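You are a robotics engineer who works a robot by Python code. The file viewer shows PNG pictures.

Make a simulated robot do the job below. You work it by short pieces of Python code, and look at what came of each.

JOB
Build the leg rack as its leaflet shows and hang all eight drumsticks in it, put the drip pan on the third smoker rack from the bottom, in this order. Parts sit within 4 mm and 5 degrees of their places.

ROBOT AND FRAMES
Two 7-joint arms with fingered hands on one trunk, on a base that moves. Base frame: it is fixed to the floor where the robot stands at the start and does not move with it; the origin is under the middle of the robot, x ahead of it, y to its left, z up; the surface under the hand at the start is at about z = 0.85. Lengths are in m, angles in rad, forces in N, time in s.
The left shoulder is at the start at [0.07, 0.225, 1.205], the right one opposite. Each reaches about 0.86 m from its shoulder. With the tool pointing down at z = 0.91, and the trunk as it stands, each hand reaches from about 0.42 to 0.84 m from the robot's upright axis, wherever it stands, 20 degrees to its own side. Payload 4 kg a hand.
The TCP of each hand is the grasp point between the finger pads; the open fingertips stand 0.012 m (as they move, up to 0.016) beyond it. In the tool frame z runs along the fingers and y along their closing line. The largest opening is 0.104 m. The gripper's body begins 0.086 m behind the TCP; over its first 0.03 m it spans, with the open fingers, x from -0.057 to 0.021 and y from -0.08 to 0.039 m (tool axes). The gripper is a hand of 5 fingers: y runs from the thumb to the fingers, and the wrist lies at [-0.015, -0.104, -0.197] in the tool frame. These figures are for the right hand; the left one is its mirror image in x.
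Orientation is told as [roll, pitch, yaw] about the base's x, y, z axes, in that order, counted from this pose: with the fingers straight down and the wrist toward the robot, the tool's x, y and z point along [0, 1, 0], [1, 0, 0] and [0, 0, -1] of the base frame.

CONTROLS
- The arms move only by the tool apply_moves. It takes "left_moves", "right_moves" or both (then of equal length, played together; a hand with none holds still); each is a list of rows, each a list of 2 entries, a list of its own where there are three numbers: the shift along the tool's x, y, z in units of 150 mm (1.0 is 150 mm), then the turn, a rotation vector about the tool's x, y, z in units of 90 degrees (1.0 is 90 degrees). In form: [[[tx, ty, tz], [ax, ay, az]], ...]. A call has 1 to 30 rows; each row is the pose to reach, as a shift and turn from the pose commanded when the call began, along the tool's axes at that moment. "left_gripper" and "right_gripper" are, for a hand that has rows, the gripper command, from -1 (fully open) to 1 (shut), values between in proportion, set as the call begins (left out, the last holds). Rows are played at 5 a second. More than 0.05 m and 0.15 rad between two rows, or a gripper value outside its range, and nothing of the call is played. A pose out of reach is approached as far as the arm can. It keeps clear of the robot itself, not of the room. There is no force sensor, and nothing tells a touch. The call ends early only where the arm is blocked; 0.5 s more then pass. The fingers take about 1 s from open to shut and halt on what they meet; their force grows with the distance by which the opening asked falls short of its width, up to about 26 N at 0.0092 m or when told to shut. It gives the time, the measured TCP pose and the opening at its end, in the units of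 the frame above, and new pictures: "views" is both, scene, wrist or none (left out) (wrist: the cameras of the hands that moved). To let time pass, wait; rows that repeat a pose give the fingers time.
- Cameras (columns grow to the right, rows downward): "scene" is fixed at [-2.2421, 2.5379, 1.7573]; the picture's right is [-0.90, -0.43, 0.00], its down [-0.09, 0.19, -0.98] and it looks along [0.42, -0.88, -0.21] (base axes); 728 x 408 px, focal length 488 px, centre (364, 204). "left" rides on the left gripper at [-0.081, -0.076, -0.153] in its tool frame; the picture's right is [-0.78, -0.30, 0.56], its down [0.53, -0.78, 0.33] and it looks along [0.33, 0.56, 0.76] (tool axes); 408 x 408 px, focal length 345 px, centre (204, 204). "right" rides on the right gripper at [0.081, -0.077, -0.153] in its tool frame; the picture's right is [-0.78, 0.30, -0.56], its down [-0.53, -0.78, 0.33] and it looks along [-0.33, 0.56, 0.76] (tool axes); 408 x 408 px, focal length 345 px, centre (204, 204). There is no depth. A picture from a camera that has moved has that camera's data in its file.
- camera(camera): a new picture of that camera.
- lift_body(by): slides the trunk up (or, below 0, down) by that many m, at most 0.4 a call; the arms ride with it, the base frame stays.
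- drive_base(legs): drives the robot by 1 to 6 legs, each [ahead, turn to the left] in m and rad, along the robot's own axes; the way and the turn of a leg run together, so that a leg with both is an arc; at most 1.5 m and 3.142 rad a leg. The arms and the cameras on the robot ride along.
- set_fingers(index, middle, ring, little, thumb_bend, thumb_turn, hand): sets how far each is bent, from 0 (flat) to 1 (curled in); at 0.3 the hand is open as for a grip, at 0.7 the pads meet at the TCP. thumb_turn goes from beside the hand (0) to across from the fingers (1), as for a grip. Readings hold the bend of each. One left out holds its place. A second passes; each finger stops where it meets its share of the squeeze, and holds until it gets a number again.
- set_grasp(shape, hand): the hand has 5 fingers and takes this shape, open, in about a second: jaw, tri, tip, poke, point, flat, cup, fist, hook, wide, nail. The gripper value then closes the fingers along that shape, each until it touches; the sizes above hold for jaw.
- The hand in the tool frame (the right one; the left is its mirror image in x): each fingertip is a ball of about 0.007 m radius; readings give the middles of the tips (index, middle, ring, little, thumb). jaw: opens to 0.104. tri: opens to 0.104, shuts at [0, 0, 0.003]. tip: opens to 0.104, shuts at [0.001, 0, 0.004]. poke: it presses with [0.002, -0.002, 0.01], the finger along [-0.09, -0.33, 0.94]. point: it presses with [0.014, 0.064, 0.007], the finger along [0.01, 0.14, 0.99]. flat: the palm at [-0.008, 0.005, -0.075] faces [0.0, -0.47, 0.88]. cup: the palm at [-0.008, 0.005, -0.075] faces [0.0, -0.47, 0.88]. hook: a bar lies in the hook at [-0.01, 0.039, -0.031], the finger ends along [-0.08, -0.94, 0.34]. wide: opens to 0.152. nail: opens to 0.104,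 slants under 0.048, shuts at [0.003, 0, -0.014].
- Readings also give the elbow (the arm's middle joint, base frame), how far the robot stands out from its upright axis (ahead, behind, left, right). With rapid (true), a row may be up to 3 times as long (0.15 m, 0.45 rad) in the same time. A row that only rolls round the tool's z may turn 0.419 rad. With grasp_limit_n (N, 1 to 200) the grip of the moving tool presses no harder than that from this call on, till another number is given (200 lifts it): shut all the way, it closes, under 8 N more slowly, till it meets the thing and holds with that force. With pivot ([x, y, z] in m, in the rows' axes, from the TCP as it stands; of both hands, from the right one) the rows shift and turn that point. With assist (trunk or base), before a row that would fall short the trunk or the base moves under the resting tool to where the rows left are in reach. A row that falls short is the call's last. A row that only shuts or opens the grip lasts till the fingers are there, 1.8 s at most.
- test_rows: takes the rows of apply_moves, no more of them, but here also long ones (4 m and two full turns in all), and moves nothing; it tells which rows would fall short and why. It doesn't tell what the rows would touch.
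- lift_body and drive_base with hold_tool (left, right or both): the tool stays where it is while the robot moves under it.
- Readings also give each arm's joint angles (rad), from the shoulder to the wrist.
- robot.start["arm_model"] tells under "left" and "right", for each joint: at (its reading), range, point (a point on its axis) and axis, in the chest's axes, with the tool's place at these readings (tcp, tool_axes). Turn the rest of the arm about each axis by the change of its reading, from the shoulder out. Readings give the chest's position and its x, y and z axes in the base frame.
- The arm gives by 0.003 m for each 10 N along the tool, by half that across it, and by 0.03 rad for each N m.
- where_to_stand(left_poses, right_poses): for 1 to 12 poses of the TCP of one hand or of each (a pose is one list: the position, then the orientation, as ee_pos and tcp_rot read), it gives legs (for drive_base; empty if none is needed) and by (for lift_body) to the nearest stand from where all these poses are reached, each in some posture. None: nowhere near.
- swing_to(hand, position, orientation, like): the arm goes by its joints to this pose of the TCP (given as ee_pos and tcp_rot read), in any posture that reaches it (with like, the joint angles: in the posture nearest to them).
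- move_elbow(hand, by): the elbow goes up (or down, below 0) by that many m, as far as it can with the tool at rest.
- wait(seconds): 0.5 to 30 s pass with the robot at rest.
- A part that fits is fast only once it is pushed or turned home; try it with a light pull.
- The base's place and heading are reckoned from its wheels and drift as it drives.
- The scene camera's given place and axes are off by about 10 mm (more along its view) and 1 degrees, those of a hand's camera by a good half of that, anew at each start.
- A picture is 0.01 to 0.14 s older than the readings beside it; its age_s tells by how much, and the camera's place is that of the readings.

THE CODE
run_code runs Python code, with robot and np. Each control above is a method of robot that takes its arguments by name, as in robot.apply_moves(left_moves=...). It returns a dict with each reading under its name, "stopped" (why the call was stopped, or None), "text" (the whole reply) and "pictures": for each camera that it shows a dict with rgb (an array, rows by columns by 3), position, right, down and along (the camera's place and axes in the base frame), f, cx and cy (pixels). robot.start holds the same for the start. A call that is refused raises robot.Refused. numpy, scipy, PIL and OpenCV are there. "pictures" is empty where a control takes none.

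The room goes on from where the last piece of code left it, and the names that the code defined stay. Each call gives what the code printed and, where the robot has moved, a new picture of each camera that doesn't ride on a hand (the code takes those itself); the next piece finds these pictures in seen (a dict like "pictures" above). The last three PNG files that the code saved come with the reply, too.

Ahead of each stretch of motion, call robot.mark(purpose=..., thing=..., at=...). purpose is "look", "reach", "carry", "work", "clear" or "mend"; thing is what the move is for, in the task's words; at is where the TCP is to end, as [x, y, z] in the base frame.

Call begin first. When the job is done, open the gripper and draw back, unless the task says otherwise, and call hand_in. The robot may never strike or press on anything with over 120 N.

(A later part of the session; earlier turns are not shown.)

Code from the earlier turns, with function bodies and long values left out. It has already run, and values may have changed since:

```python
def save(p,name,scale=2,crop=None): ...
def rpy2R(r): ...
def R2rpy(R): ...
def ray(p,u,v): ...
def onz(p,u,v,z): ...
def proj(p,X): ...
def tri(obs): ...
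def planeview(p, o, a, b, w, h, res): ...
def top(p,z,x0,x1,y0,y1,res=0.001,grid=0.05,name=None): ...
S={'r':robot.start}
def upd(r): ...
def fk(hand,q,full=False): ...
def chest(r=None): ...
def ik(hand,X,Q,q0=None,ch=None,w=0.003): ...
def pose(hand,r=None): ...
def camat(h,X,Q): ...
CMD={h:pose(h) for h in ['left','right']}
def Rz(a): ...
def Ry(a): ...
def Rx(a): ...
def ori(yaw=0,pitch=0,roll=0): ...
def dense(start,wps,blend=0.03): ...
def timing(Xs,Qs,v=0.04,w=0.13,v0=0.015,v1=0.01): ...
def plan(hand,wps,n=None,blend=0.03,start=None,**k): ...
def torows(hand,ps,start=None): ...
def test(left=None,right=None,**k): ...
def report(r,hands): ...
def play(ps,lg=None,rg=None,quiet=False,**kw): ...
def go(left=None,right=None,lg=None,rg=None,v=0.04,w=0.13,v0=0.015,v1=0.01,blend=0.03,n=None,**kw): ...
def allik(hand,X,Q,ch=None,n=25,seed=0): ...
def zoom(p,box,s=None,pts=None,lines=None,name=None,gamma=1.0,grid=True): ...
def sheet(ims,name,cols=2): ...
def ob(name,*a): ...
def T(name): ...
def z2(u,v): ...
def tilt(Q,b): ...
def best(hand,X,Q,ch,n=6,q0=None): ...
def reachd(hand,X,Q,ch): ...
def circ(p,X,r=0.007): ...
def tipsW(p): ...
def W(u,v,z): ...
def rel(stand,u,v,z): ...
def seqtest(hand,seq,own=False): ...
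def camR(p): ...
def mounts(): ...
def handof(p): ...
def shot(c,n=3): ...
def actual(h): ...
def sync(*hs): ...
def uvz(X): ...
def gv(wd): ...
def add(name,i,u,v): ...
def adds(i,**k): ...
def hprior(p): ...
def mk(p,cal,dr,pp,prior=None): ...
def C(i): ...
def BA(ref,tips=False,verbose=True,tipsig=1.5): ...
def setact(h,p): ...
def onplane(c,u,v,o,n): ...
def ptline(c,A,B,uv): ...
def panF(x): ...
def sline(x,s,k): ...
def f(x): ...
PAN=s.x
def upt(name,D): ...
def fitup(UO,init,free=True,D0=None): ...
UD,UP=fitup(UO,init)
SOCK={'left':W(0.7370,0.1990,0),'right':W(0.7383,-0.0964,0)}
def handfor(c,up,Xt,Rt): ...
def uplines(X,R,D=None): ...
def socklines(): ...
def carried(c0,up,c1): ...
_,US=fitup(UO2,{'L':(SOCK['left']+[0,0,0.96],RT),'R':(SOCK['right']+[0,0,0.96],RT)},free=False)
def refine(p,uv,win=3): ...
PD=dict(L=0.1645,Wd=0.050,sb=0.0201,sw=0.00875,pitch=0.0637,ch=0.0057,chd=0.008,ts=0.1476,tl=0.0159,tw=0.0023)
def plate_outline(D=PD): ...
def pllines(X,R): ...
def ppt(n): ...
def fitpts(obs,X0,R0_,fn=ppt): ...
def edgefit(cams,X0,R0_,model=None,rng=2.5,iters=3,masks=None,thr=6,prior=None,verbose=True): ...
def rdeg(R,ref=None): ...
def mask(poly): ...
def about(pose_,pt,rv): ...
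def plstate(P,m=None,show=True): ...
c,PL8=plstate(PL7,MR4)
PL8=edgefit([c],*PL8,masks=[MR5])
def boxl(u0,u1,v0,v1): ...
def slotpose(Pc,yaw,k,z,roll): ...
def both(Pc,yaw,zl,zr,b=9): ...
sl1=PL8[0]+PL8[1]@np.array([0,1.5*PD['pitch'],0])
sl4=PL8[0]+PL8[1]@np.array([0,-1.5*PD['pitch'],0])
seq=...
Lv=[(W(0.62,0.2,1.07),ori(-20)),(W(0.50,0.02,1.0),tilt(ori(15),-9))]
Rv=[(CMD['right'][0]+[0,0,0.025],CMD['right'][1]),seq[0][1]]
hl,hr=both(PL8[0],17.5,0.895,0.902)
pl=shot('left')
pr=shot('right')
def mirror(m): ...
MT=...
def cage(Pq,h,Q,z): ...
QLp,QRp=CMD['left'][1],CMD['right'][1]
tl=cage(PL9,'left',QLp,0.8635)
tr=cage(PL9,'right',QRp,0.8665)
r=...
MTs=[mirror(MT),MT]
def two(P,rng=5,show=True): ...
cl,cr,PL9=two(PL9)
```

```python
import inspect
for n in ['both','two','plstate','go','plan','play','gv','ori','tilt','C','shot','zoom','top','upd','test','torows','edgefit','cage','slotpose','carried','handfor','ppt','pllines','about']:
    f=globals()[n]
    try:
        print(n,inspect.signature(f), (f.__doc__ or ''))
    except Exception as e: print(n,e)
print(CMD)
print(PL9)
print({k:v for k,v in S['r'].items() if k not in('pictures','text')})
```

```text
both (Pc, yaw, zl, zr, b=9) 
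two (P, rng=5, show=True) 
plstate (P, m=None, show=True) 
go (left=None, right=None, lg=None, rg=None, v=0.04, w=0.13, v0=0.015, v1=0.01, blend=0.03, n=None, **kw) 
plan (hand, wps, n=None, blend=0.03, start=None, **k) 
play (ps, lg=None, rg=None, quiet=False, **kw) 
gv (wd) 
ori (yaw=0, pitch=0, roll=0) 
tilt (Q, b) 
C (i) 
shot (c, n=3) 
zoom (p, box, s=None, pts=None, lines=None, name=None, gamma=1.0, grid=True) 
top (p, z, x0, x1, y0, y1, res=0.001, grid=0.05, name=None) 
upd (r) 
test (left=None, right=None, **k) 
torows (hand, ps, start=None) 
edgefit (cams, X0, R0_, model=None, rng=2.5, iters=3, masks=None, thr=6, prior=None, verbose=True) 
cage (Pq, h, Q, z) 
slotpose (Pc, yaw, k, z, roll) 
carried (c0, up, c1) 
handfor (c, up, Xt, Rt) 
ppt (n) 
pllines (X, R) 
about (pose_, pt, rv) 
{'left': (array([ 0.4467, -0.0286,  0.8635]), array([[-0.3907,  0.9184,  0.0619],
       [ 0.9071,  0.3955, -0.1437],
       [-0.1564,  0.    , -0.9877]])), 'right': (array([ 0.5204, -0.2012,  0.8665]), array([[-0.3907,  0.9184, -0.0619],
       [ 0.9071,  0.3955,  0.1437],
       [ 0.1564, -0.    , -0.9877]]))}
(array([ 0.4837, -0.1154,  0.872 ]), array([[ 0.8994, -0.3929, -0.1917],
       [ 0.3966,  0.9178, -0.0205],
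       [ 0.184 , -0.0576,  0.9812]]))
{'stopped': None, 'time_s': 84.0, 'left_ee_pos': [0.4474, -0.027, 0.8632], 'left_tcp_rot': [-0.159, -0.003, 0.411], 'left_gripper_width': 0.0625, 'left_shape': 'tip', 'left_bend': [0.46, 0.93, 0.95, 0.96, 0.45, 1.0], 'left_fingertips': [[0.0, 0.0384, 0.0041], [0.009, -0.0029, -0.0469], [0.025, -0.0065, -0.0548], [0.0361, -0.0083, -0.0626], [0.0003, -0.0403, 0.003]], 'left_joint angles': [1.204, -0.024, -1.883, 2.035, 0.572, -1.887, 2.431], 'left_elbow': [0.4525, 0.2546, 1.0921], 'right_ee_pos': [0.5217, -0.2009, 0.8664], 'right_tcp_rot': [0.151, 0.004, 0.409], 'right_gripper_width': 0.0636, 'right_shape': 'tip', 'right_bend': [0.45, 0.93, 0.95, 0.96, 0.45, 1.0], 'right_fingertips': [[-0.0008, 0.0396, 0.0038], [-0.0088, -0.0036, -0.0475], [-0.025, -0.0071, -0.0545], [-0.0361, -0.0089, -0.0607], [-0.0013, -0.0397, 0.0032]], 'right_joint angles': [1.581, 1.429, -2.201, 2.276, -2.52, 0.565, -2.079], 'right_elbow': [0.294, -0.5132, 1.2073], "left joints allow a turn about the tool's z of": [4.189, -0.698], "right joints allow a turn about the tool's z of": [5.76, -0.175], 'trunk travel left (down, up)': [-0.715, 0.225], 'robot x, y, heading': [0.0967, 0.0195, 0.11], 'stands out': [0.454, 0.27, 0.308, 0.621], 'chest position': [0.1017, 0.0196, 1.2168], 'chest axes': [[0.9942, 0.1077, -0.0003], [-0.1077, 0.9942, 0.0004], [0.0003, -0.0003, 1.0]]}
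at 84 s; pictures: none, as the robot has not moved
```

```python
import dis
P=two(PL9)
print(P)
print(both((0.52,-0.156),0,0.864,0.864))
print(PD)
```

```text
edge n 522 med 0.28
57 plate [ 0.4696 -0.1637  0.8721] [ -1.64 -11.05  17.62]
left [ 0.4428 -0.0733  0.8638] [[0.0379, 0.0945, -0.014], [-0.0393, 0.0944, 0.0013]]
right [ 0.4987 -0.2533  0.8658] [[0.0371, -0.0935, -0.0229], [-0.0407, -0.0945, -0.0076]]
({'position': array([ 0.3935, -0.1181,  1.029 ]), 'right': array([ 0.0688, -0.9021, -0.4261]), 'down': array([-0.9002,  0.1279, -0.4162]), 'along': array([ 0.43  ,  0.4122, -0.8033]), 'f': 344.7, 'cx': 204.0, 'cy': 204.0, 'rgb': array([[[126, 109,  87],
        [124, 108,  86],
        [122, 106,  83],
        ...,
        [ 98,  75,  50],
        [104,  80,  53],
        [117,  92,  63]],

       [[127, 111,  88],
        [124, 108,  86],
        [122, 106,  84],
        ...,
        [ 98,  74,  50],
        [102,  77,  51],
        [123,  98,  70]],

       [[128, 112,  89],
        [125, 110,  86],
        [124, 109,  86],
        ...,
        [ 99,  75,  51],
        [ 97,  73,  48],
        [104,  80,  52]],

       ...,

       [[125, 100,  74],
        [125, 100,  73],
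        [125, 100,  74],
        ...,
        [115,  91,  71],
        [117,  93,  73],
        [117,  93,  72]],

       [[125,  99,  73],
        [125,  99,  73],
        [126, 100,  74],
        ...,
        [116,  93,  72],
        [117,  95,  73],
        [118,  95,  73]],

       [[124,  98,  72],
        [125,  99,  73],
        [125,  98,  72],
        ...,
        [116,  93,  71],
        [117,  95,  73],
        [117,  94,  72]]], shape=(408, 408, 3), dtype=uint8), 'X': array([ 0.4479, -0.0281,  0.8638]), 'Q': array([[-0.3942,  0.9167,  0.0661],
       [ 0.9055,  0.3997, -0.1429],
       [-0.1574,  0.0035, -0.9875]]), 'id': 57, 'cam': 'left'}, {'position': array([ 0.4287, -0.1789,  1.0253]), 'right': array([ 0.6127, -0.6632,  0.4299]), 'down': array([-0.5251, -0.7481, -0.4058]), 'along': array([ 0.5907,  0.0229, -0.8066]), 'f': 344.7, 'cx': 204.0, 'cy': 204.0, 'rgb': array([[[139, 119,  92],
        [136, 115,  89],
        [136, 114,  89],
        ...,
        [149, 141, 119],
        [149, 141, 119],
        [150, 143, 120]],

       [[140, 119,  93],
        [138, 118,  91],
        [138, 117,  91],
        ...,
        [150, 142, 120],
        [150, 142, 120],
        [149, 141, 119]],

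       [[140, 120,  94],
        [140, 119,  93],
        [139, 118,  92],
        ...,
        [150, 142, 120],
        [149, 141, 120],
        [150, 141, 120]],

       ...,

       [[111,  94,  73],
        [111,  94,  73],
        [112,  94,  73],
        ...,
        [ 86,  58,  31],
        [ 86,  58,  31],
        [ 86,  57,  30]],

       [[110,  93,  72],
        [112,  94,  73],
        [111,  93,  72],
        ...,
        [ 87,  59,  31],
        [ 86,  58,  31],
        [ 87,  60,  32]],

       [[111,  94,  72],
        [111,  94,  72],
        [111,  94,  72],
        ...,
        [ 87,  59,  32],
        [ 87,  59,  32],
        [ 87,  60,  32]]], shape=(408, 408, 3), dtype=uint8), 'X': array([ 0.5218, -0.2016,  0.8658]), 'Q': array([[-0.3921,  0.9178, -0.0629],
       [ 0.9074,  0.3971,  0.1374],
       [ 0.1511, -0.0032, -0.9885]]), 'id': 58, 'cam': 'right'}, (array([ 0.4837, -0.1154,  0.8721]), array([[ 0.8994, -0.3929, -0.1918],
       [ 0.3965,  0.9178, -0.0208],
       [ 0.1842, -0.0573,  0.9812]])))
Traceback (most recent call last):
  File "code80", line 4, in <module>
    print(both((0.52,-0.156),0,0.864,0.864))
          ~~~~^^^^^^^^^^^^^^^^^^^^^^^^^^^^^
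  File "code76", line 5, in both
    def both(Pc,yaw,zl,zr,b=9): return slotpose(Pc,yaw,1.5,zl,-b),slotpose(Pc,yaw,-1.5,zr,b)
                                       ~~~~~~~~^^^^^^^^^^^^^^^^^^
  File "code76", line 3, in slotpose
    X=Pc+Rz(5.8+yaw)@np.array([0,k*PD['pitch'],0]);X[2]=z
      ~~^~~~~~~~~~~~~~~~~~~~~~~~~~~~~~~~~~~~~~~~~~
ValueError: operands could not be broadcast together with shapes (2,) (3,)
at 84 s; pictures: a.png
```

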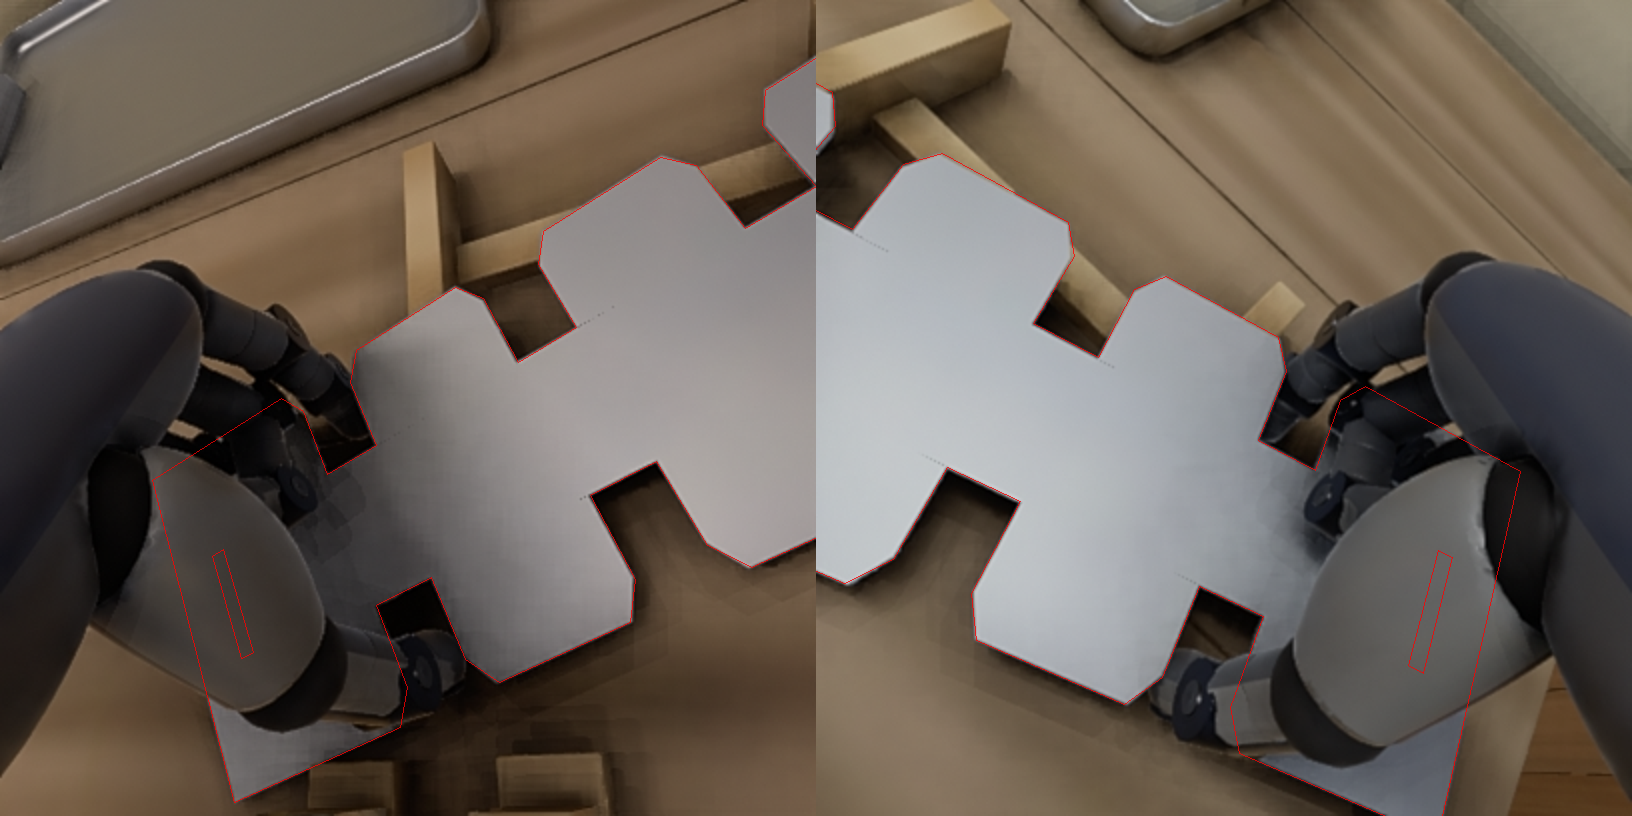

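```python
Lp,Rp=both(W(0.52,-0.156,0),0,0.8632,0.8645)
print(uvz(Lp[0]),uvz(Rp[0]))
robot.mark(purpose='mend',thing='top plate',at=[float(x) for x in Lp[0]])
r=go(left=[Lp],right=[Rp],lg=gv(0.048),rg=gv(0.048),v=0.012,v0=0.005,v1=0.005)
Pg=(W(0.52,-0.156,0.8745),Rz(5.8))
cl,cr,P=two(Pg,rng=8)
```

```text
[ 0.52   -0.0605  0.8632] [ 0.52   -0.2516  0.8645]
left t=85.9 [ 0.5228 -0.0065  0.864 ] err mm [-0.6  1.1  0.8] deg [0.2 0.  0.4] w 0.05 q [ 1.35  0.17 -1.92  1.98  0.55 -1.44  2.07] elb [0.46 0.32 1.14]
right t=85.9 [ 0.5421 -0.1956  0.8629] err mm [-0.7  2.1 -1.6] deg [-0.4  0.   0.4] w 0.0498 q [ 1.46  1.33 -2.1   2.29 -2.76  0.81 -1.59] elb [ 0.32 -0.5   1.2 ]
edge n 478 med 0.27
59 plate [ 0.5107 -0.1565  0.875 ] [0.03 0.34 0.01]
left [ 0.5204 -0.0605  0.8638] [[0.0421, 0.0957, -0.0147], [-0.0222, 0.0952, -0.0145]]
right [ 0.5203 -0.2511  0.8637] [[0.0408, -0.0946, -0.0148], [-0.0228, -0.0943, -0.014]]
at 86 s; pictures: scene, a.png
```

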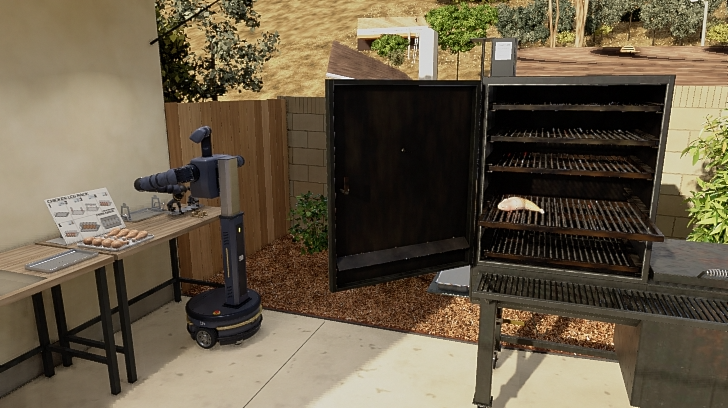

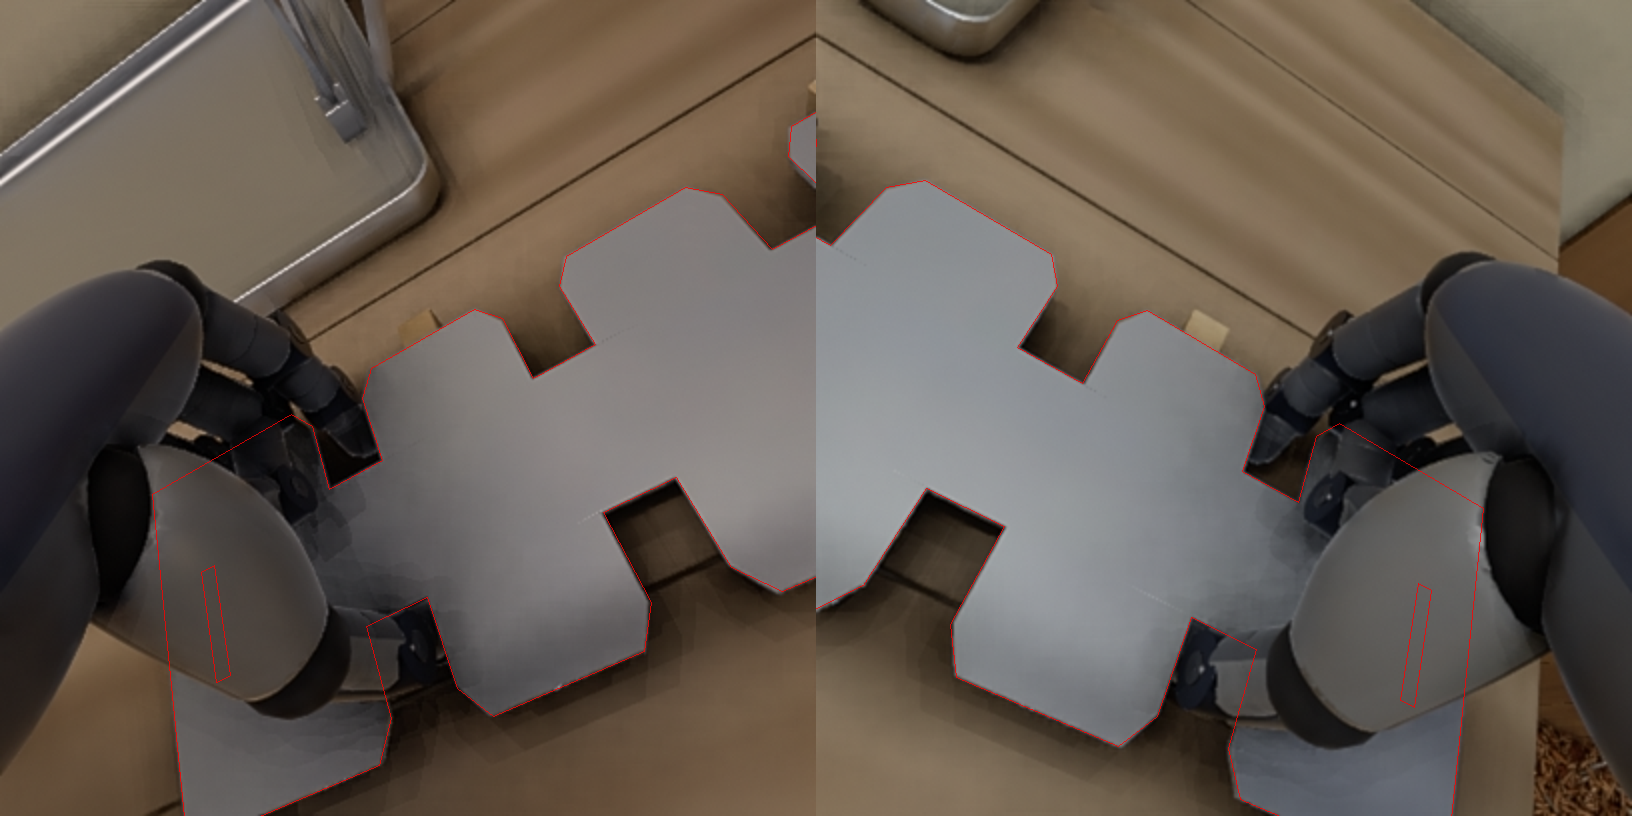

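```python
robot.mark(purpose='reach',thing='top plate',at=[float(x) for x in Lp[0]])
Lp,Rp=both(W(0.518,-0.1562,0),0,0.8632,0.8645)
r=play({'left':[Lp]*3,'right':[Rp]*3},lg=gv(0.018),rg=gv(0.018),grasp_limit_n=12)
print(r['left_fingertips'][0],r['left_fingertips'][4],r['right_fingertips'][0],r['right_fingertips'][4],r['left_bend'],r['right_bend'])
Pg=(W(0.518,-0.156,0.875),Rz(5.8))
cl,cr,P=two(Pg,rng=6)
```

```text
left t=87.0 [ 0.521  -0.007   0.8605] err mm [-0.5  1.  -2.7] deg [0.2 0.  0.4] w 0.0297 q [ 1.35  0.17 -1.92  1.98  0.54 -1.45  2.08] elb [0.46 0.32 1.14]
right t=87.0 [ 0.5412 -0.1966  0.8639] err mm [ 0.4  1.5 -0.6] deg [-0.4  0.   0.4] w 0.0315 q [ 1.46  1.33 -2.1   2.3  -2.77  0.81 -1.58] elb [ 0.32 -0.5   1.2 ]
[-0.0014, 0.0139, 0.0028] [-0.0007, -0.0201, 0.002] [0.0015, 0.0158, 0.0033] [-0.0005, -0.0254, 0.0021] [0.66, 0.96, 0.98, 0.99, 0.58, 1.0] [0.63, 0.93, 0.95, 0.96, 0.55, 1.0]
edge n 501 med 0.64
61 plate [ 0.5157 -0.1559  0.8759] [ 0.4   0.78 -0.56]
left [ 0.5186 -0.0602  0.8613] [[0.0162, 0.094, -0.0176], [-0.0178, 0.0942, -0.0174]]
right [ 0.5185 -0.2517  0.8641] [[0.0197, -0.0937, -0.0139], [-0.0214, -0.0965, -0.0135]]
at 87 s; pictures: scene, a.png
```

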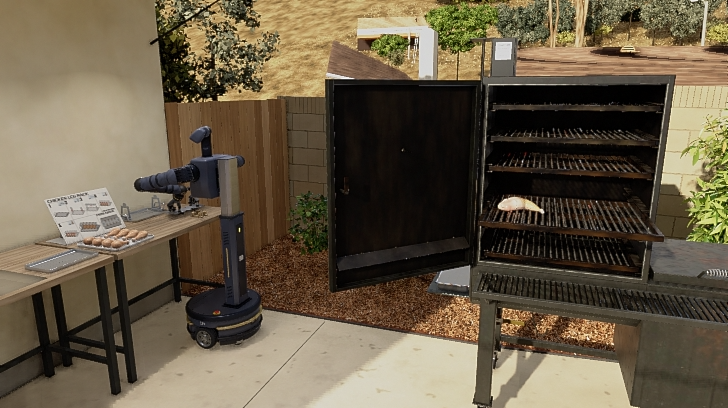

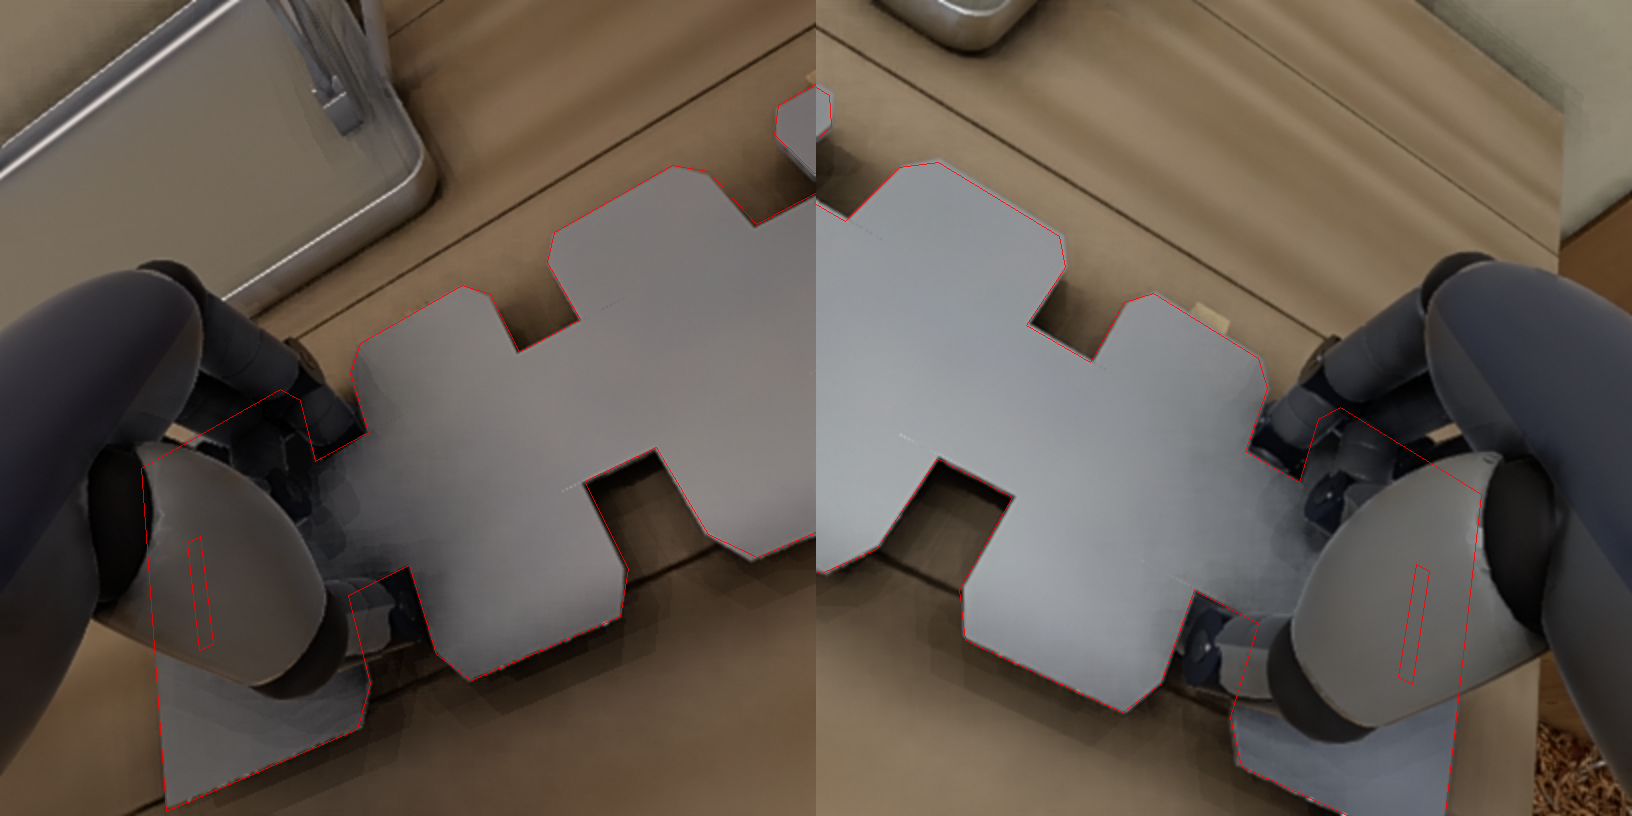

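```python
Lp,Rp=both(W(0.521,-0.154,0),0,0.8632+0.022,0.8632+0.022)
robot.mark(purpose='carry',thing='top plate',at=[float(x) for x in W(0.738,0.146,0.95)])
r=go(left=[Lp],right=[Rp],v=0.008,v0=0.003,v1=0.006)
print(r['left_fingertips'][0],r['left_fingertips'][4],r['right_fingertips'][0],r['right_fingertips'][4],r['left_bend'],r['right_bend'])
Pg=(W(0.519,-0.154,0.898),Rz(5.8))
cl,cr,P=two(Pg,rng=8)
```

```text
left t=88.3 [ 0.5226 -0.0044  0.8856] err mm [-1.6  1.1  0.4] deg [0.2 0.  0.4] w 0.0255 q [ 1.4   0.18 -1.88  2.02  0.6  -1.48  2.06] elb [0.46 0.33 1.15]
right t=88.3 [ 0.5432 -0.1945  0.8843] err mm [-0.4  1.1 -0.9] deg [-0.2 -0.   0.4] w 0.0265 q [ 1.51  1.36 -2.07  2.33 -2.66  0.84 -1.66] elb [ 0.31 -0.5   1.2 ]
[-0.0021, 0.0126, 0.0021] [-0.0004, -0.0168, 0.001] [0.0014, 0.0135, 0.002] [0.0007, -0.021, 0.0016] [0.69, 1.0, 1.0, 1.0, 0.59, 1.0] [0.67, 1.0, 1.0, 1.0, 0.58, 1.0]
edge n 481 med 0.65
63 plate [ 0.5194 -0.1531  0.9019] [ 1.86 -1.45  0.23]
left [ 0.5203 -0.0584  0.8853] [[0.0134, 0.0917, -0.0217], [-0.016, 0.0934, -0.0202]]
right [ 0.5219 -0.2497  0.8841] [[0.0151, -0.0955, -0.0169], [-0.0194, -0.0963, -0.0157]]
at 88 s; pictures: scene, a.png
```

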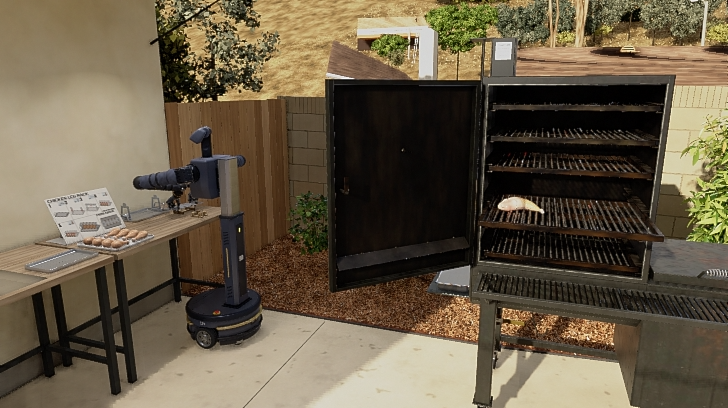

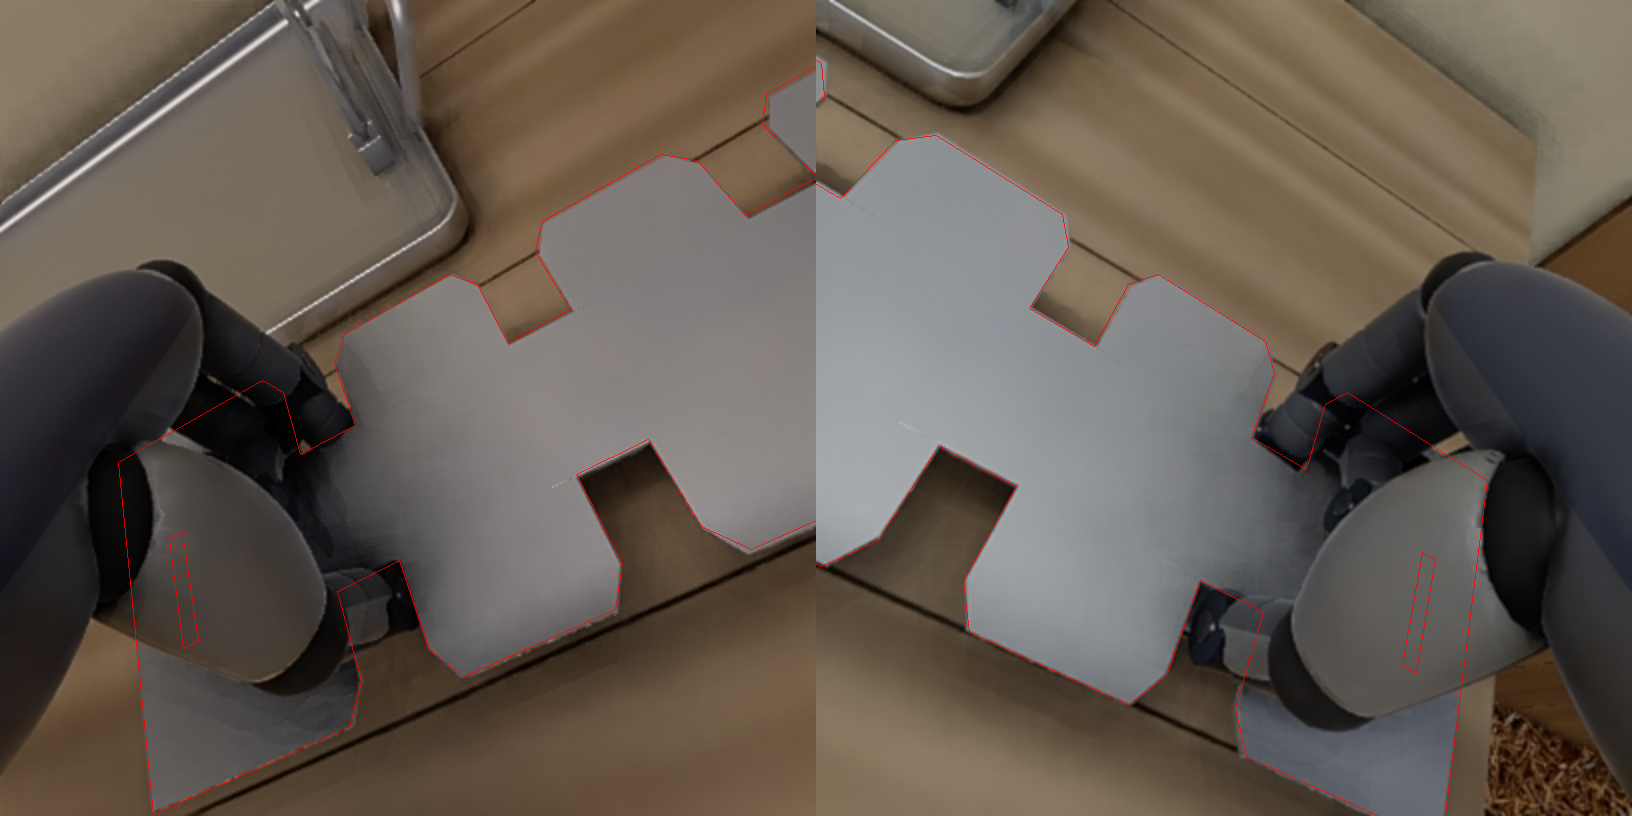

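```python
wp=[both(W(u,v,0),0.25*f,z-0.002,z+0.002) for u,v,z,f in [(0.54,-0.14,0.925,0),(0.60,-0.04,0.985,0.5),(0.655,0.035,0.99,1)]]
r=go(left=[w[0] for w in wp],right=[w[1] for w in wp],v=0.025,v0=0.008,v1=0.008)
print(r['left_fingertips'][0],r['left_fingertips'][4],r['right_fingertips'][0],r['right_fingertips'][4],r['left_bend'],r['right_bend'])
Pg=(W(0.654,0.036,1.007),Rz(5.8+0.25))
cl,cr,P=two(Pg,rng=8)
print(uvz(US['L'][0]),uvz(US['R'][0]))
```

```text
left t=91.4 [0.6366 0.1985 0.9882] err mm [-1.4  2.5  0.2] deg [0.1 0.  0.4] w 0.0251 q [ 1.62  0.78 -1.77  1.98  0.91 -1.1   1.46] elb [0.37 0.49 1.23]
right t=91.4 [0.6563 0.0094 0.9904] err mm [-1.9  3.4 -1.6] deg [-0.5  0.   0.1] w 0.0234 q [ 1.65  0.63 -1.8   1.94 -2.22  1.14 -1.58] elb [ 0.49 -0.34  1.24]
[-0.0016, 0.0114, 0.0024] [-0.0007, -0.0158, 0.0004] [0.0006, 0.0116, 0.0019] [0.0007, -0.0182, 0.0019] [0.69, 1.0, 1.0, 1.0, 0.6, 1.0] [0.69, 1.0, 1.0, 1.0, 0.6, 1.0]
edge n 476 med 0.36
65 plate [0.6532 0.0376 1.0098] [-0.92 -2.96  0.1 ]
left [0.6541 0.1327 0.988 ] [[0.0113, 0.0936, -0.0231], [-0.0158, 0.0945, -0.0198]]
right [ 0.6546 -0.0581  0.991 ] [[0.0118, -0.0945, -0.0227], [-0.018, -0.0945, -0.0211]]
[0.7369 0.1974 0.9587] [ 0.7387 -0.0967  0.9617]
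at 91 s; pictures: scene, a.png
```

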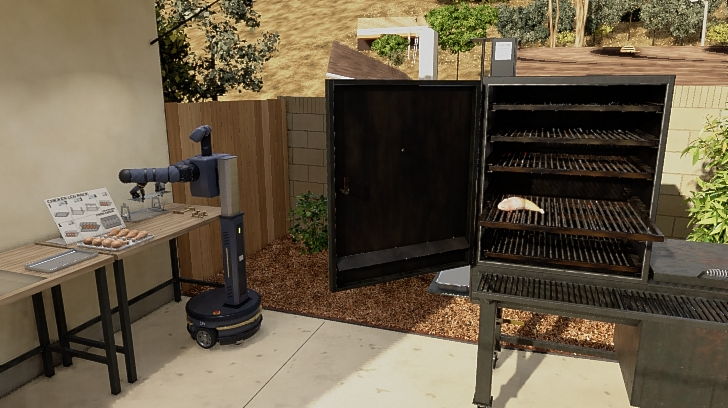

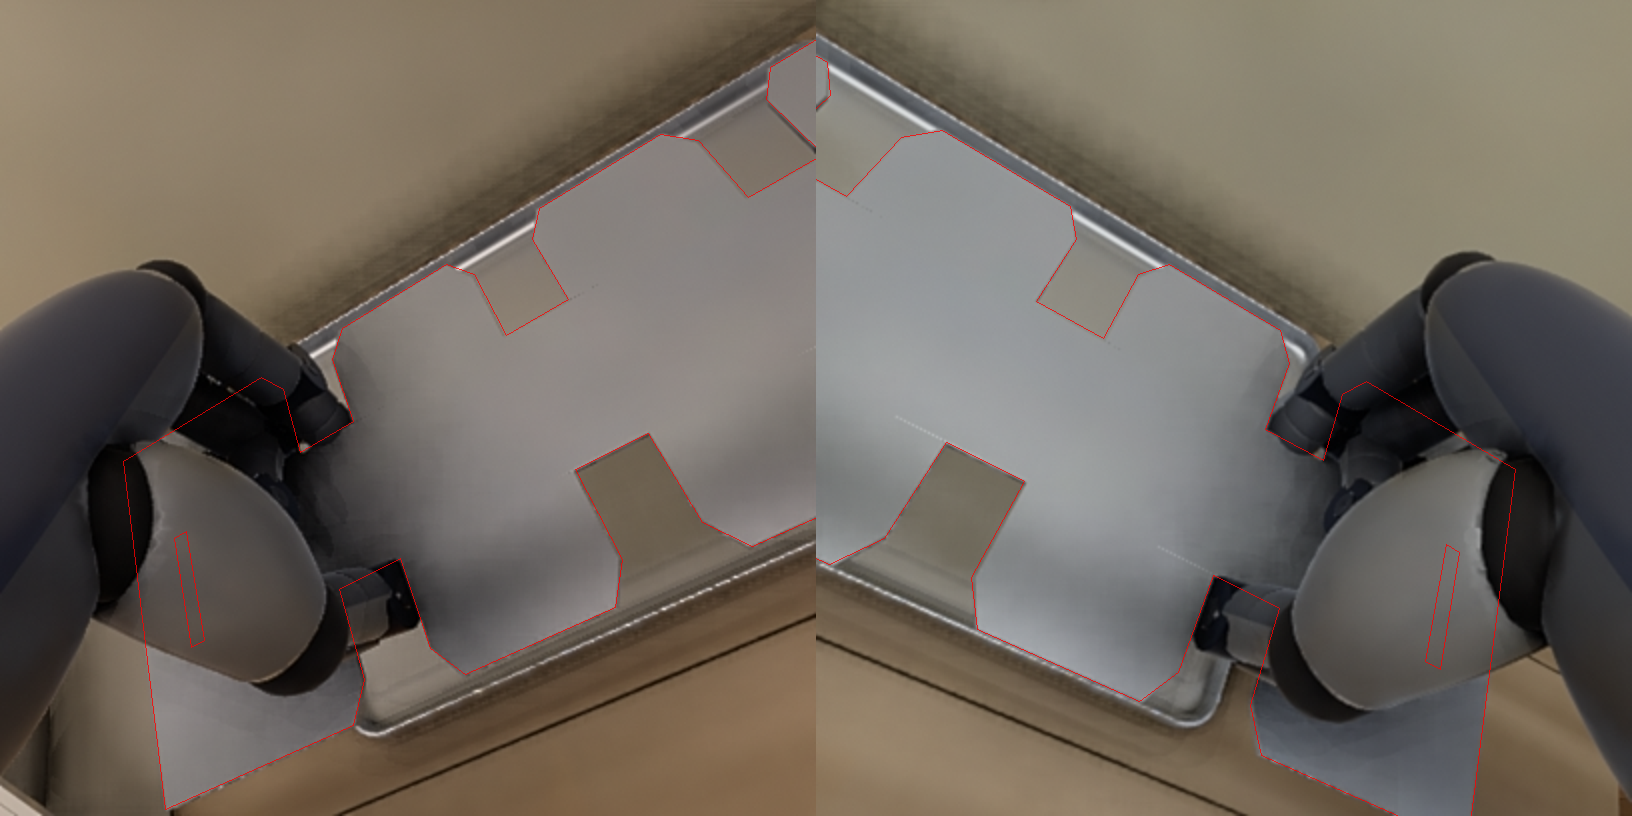

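```python
print(PAN, SOCK)
def rigid(P0,P1,pose):
    R=P1[1]@P0[1].T
    return (P1[0]+R@(pose[0]-P0[0]),R@pose[1])
Pcur=P
PT=lambda z,du=0,dv=0,yaw=0.35:(W(0.7378+du,0.0504+dv,z),Rz(5.8+yaw))
l1=rigid(Pcur,(W(0.705,0.046,1.003),Rz(6.15)),CMD['left']);r1=rigid(Pcur,(W(0.705,0.046,1.003),Rz(6.15)),CMD['right'])
l2=rigid(Pcur,PT(0.992),CMD['left']);r2=rigid(Pcur,PT(0.992),CMD['right'])
print(uvz(l1[0]),uvz(r1[0]),uvz(l2[0]),uvz(r2[0]))
```

```text
[0.74   0.0513 0.29   0.1477 0.0047 0.8756] {'left': array([0.7131, 0.2725, 0.    ]), 'right': array([ 0.7443, -0.0213,  0.    ])}
[0.7049 0.1392 0.9827] [ 0.7067 -0.0519  0.9835] [0.7377 0.1436 0.9717] [ 0.7395 -0.0475  0.9725]
at 91 s; pictures: none, as the robot has not moved
```

```python
r=go(left=[l1,l2],right=[r1,r2],v=0.018,v0=0.006,v1=0.003)
cl,cr,P=two(PT(0.992),rng=6)
print(uvz(P[0]+P[1]@[0,0.1476,0]),uvz(P[0]+P[1]@[0,-0.1476,0]))
```

```text
left t=93.1 [0.7175 0.2197 0.9719] err mm [-1.9  2.2  0.2] deg [0.2 0.1 0.5] w 0.025 q [ 1.58  0.65 -1.74  1.6   1.08 -1.    1.19] elb [0.4  0.46 1.22]
right t=93.1 [0.7415 0.0303 0.9702] err mm [ 1.   2.8 -2.3] deg [-0.2  0.2  0.2] w 0.0234 q [ 1.59  0.48 -1.77  1.52 -2.06  0.99 -1.84] elb [ 0.51 -0.3   1.23]
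edge n 476 med 0.64
67 plate [0.7386 0.05   0.9913] [0.26 0.69 1.14]
left [0.7372 0.1453 0.9713] [[0.0119, 0.0933, -0.023], [-0.0152, 0.0945, -0.0201]]
right [ 0.741  -0.0459  0.9705] [[0.0122, -0.0952, -0.0226], [-0.0176, -0.0948, -0.0212]]
[0.7357 0.1976 0.992 ] [ 0.7416 -0.0976  0.9906]
at 93 s; pictures: scene, a.png
```

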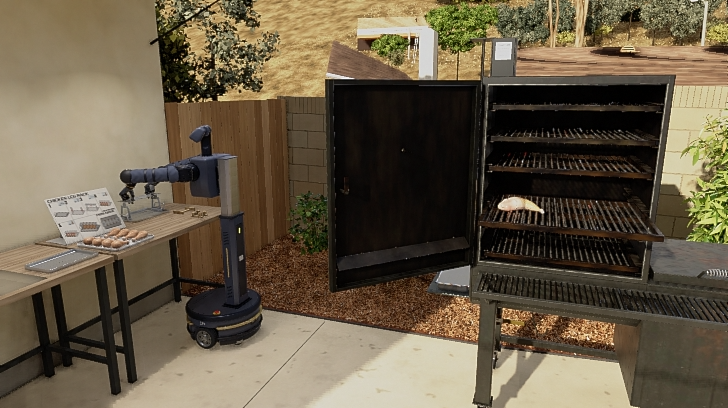

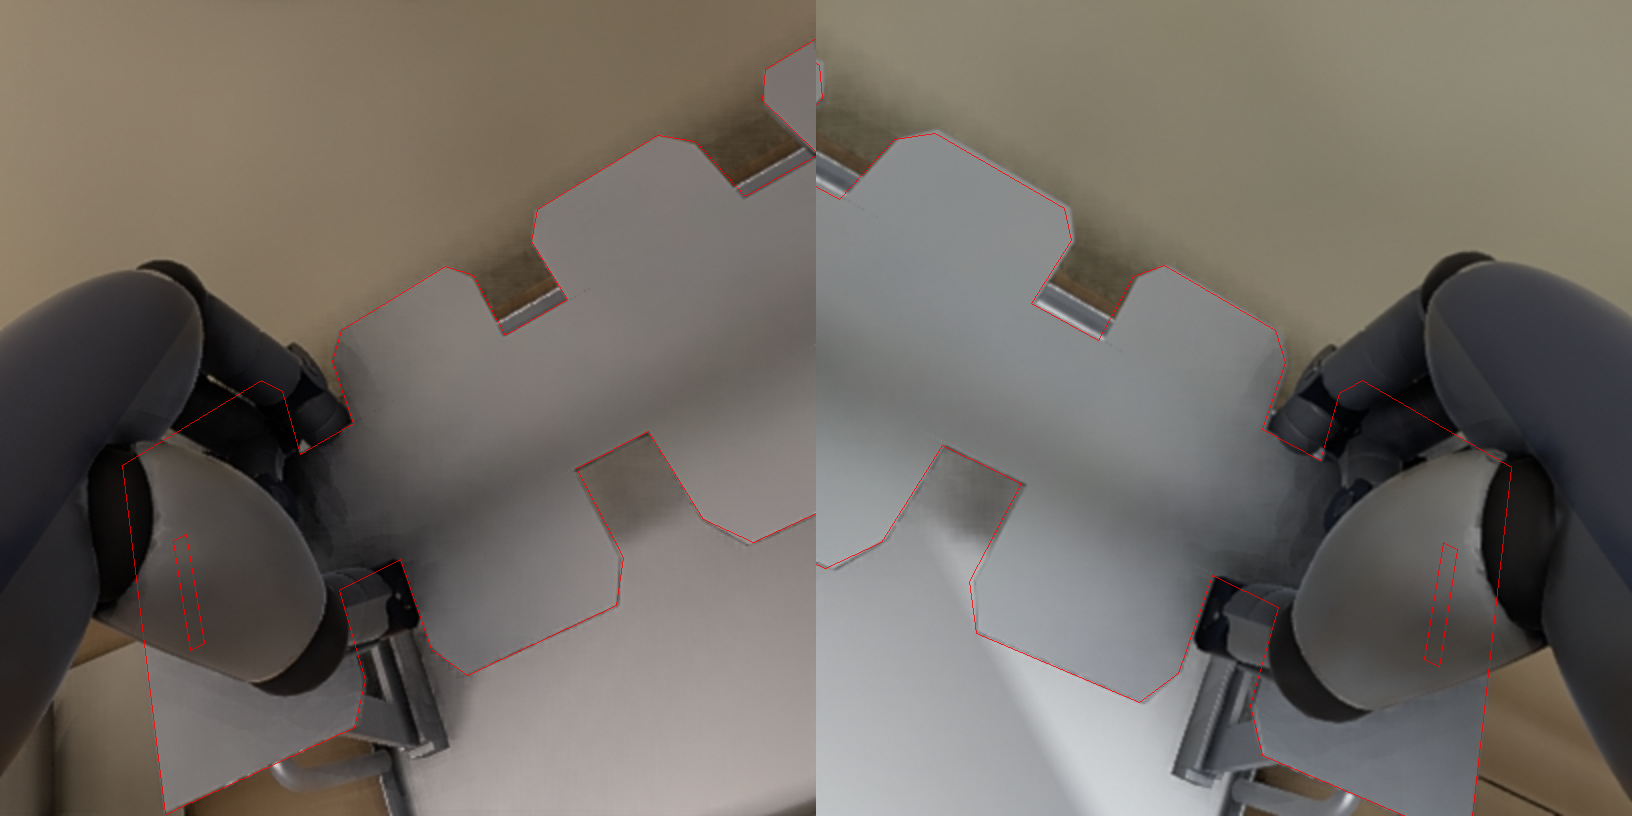

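```python
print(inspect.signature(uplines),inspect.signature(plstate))
print(UD)
PLs={}
for c in (cl,cr):
    h=c['cam']
    m=MT if h=='left' else None
    try:
        p=plstate
    except Exception as e: print(e)
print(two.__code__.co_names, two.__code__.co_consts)
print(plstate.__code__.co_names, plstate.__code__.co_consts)
a=zoom(cl,(110,280,260,408),6,lines=uplines(*US['L']),grid=False,gamma=0.8)
b=zoom(cr,(150,280,300,408),6,lines=uplines(*US['R']),grid=False,gamma=0.8)
sheet([a,b],'a.png',2)
```

```text
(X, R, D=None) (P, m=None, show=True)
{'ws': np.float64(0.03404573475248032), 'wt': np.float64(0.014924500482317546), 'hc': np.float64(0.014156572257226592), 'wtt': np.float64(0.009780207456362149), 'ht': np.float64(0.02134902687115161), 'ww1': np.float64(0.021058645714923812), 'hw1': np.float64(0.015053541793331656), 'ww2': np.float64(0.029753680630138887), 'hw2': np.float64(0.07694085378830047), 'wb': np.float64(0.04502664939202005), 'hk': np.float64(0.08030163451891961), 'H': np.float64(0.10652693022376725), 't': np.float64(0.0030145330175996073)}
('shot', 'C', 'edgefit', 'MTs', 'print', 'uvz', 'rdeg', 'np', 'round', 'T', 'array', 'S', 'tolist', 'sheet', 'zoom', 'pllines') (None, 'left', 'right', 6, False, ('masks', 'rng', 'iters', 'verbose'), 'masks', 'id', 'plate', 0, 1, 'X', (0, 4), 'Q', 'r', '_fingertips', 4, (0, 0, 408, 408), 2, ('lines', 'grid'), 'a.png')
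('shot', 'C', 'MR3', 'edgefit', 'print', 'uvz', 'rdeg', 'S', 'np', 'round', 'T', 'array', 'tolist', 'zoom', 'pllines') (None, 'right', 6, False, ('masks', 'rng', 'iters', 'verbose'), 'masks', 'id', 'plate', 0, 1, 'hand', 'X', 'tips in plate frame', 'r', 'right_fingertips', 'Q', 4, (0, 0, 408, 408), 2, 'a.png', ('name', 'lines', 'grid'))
at 93 s; pictures: a.png
```

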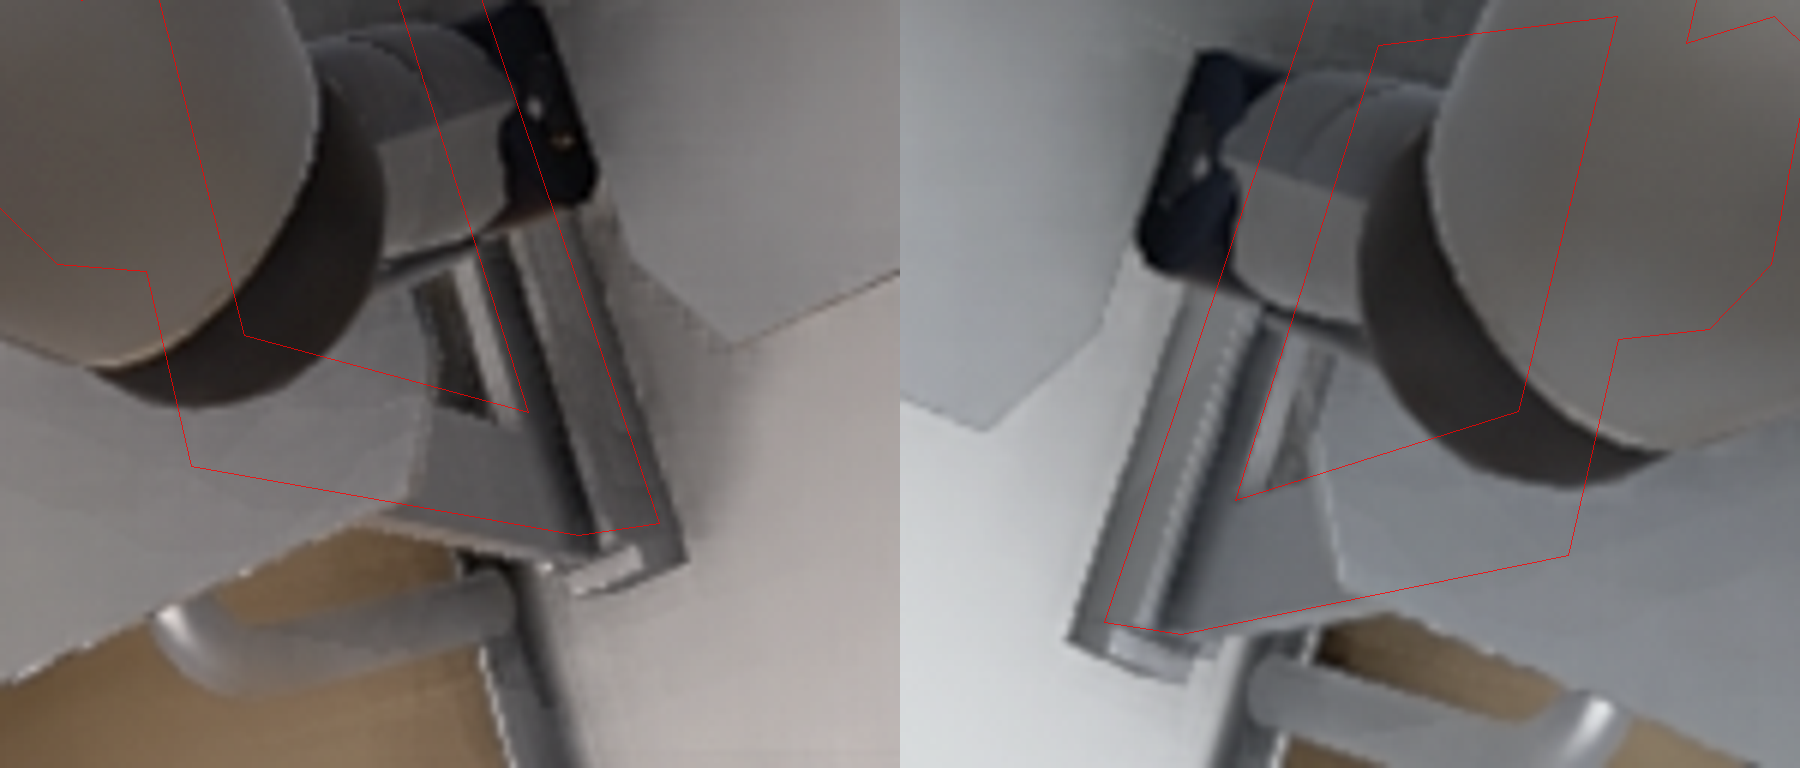

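```python
print(type(MTs), list(MTs.keys()) if isinstance(MTs,dict) else len(MTs))
def ends(cl,cr,P):
    out={}
    for c,s in ((cl,1),(cr,-1)):
        Pi=edgefit([c],P[0],P[1],masks=MTs if isinstance(MTs,dict) and c['cam'] in MTs else [MTs[0 if s==1 else 1]],rng=3,iters=6,verbose=False)
        Pi=Pi[:2]
        print(c['cam'],uvz(Pi[0]),rdeg(Pi[1]),'own slot',uvz(Pi[0]+Pi[1]@[0,s*0.1476,0]),'in tool',np.round(c['Q'].T@(Pi[0]+Pi[1]@[0,s*0.0955,0]-c['X']),4))
        out[c['cam']]=Pi
    return out
try:
    E=ends(cl,cr,P)
except Exception as e:
    import traceback;traceback.print_exc()
    dis.dis(two)
```

```text
<class 'list'> 2
left [0.7386 0.0502 0.9908] [0.53 0.2  1.09] own slot [0.7358 0.1977 0.9921] in tool [-0.0024 -0.0014 -0.0202]
right [0.739  0.0493 0.9922] [0.63 0.39 0.9 ] own slot [ 0.7413 -0.0983  0.9906] in tool [ 0.0031 -0.0017 -0.0203]
at 93 s; pictures: none, as the robot has not moved
```

```python
def shf(h,du,dv,dz): return (CMD[h][0]+W(du,dv,dz),CMD[h][1])
r=go(left=[shf('left',0.0003,0.0006,-0.004),shf('left',0.0003,0.0006,-0.012)],right=[shf('right',-0.0024,0.0006,-0.003),shf('right',-0.0024,0.0006,-0.011)],v=0.003,v0=0.003,v1=0.002,blend=0.002)
cl,cr,P=two(PT(0.981),rng=6)
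E=ends(cl,cr,P)
```

```text
left t=94.5 [0.7171 0.2213 0.9597] err mm [-2.6  3.2  0. ] deg [0.2 0.  0.5] w 0.025 q [ 1.55  0.65 -1.75  1.59  1.06 -0.98  1.2 ] elb [0.4  0.47 1.22]
right t=94.5 [0.7369 0.0301 0.9593] err mm [-1.2  2.3 -2.2] deg [-0.4  0.1  0.2] w 0.0234 q [ 1.57  0.48 -1.78  1.53 -2.09  0.98 -1.82] elb [ 0.51 -0.3   1.22]
edge n 442 med 0.61
69 plate [0.7367 0.05   0.9808] [-0.15  0.58  0.24]
left [0.7368 0.1462 0.9593] [[0.0121, 0.0945, -0.0239], [-0.015, 0.0953, -0.0209]]
right [ 0.7375 -0.0455  0.9604] [[0.0121, -0.0945, -0.023], [-0.0176, -0.0946, -0.0216]]
left [0.7369 0.0509 0.9799] [-0.03  0.17  0.28] own slot [0.7362 0.1985 0.9798] in tool [-0.0025 -0.0015 -0.0203]
right [0.7369 0.0497 0.9807] [-0.11  0.13  0.1 ] own slot [ 0.7372 -0.0979  0.981 ] in tool [ 0.0031 -0.0015 -0.0202]
at 95 s; pictures: scene, a.png
```

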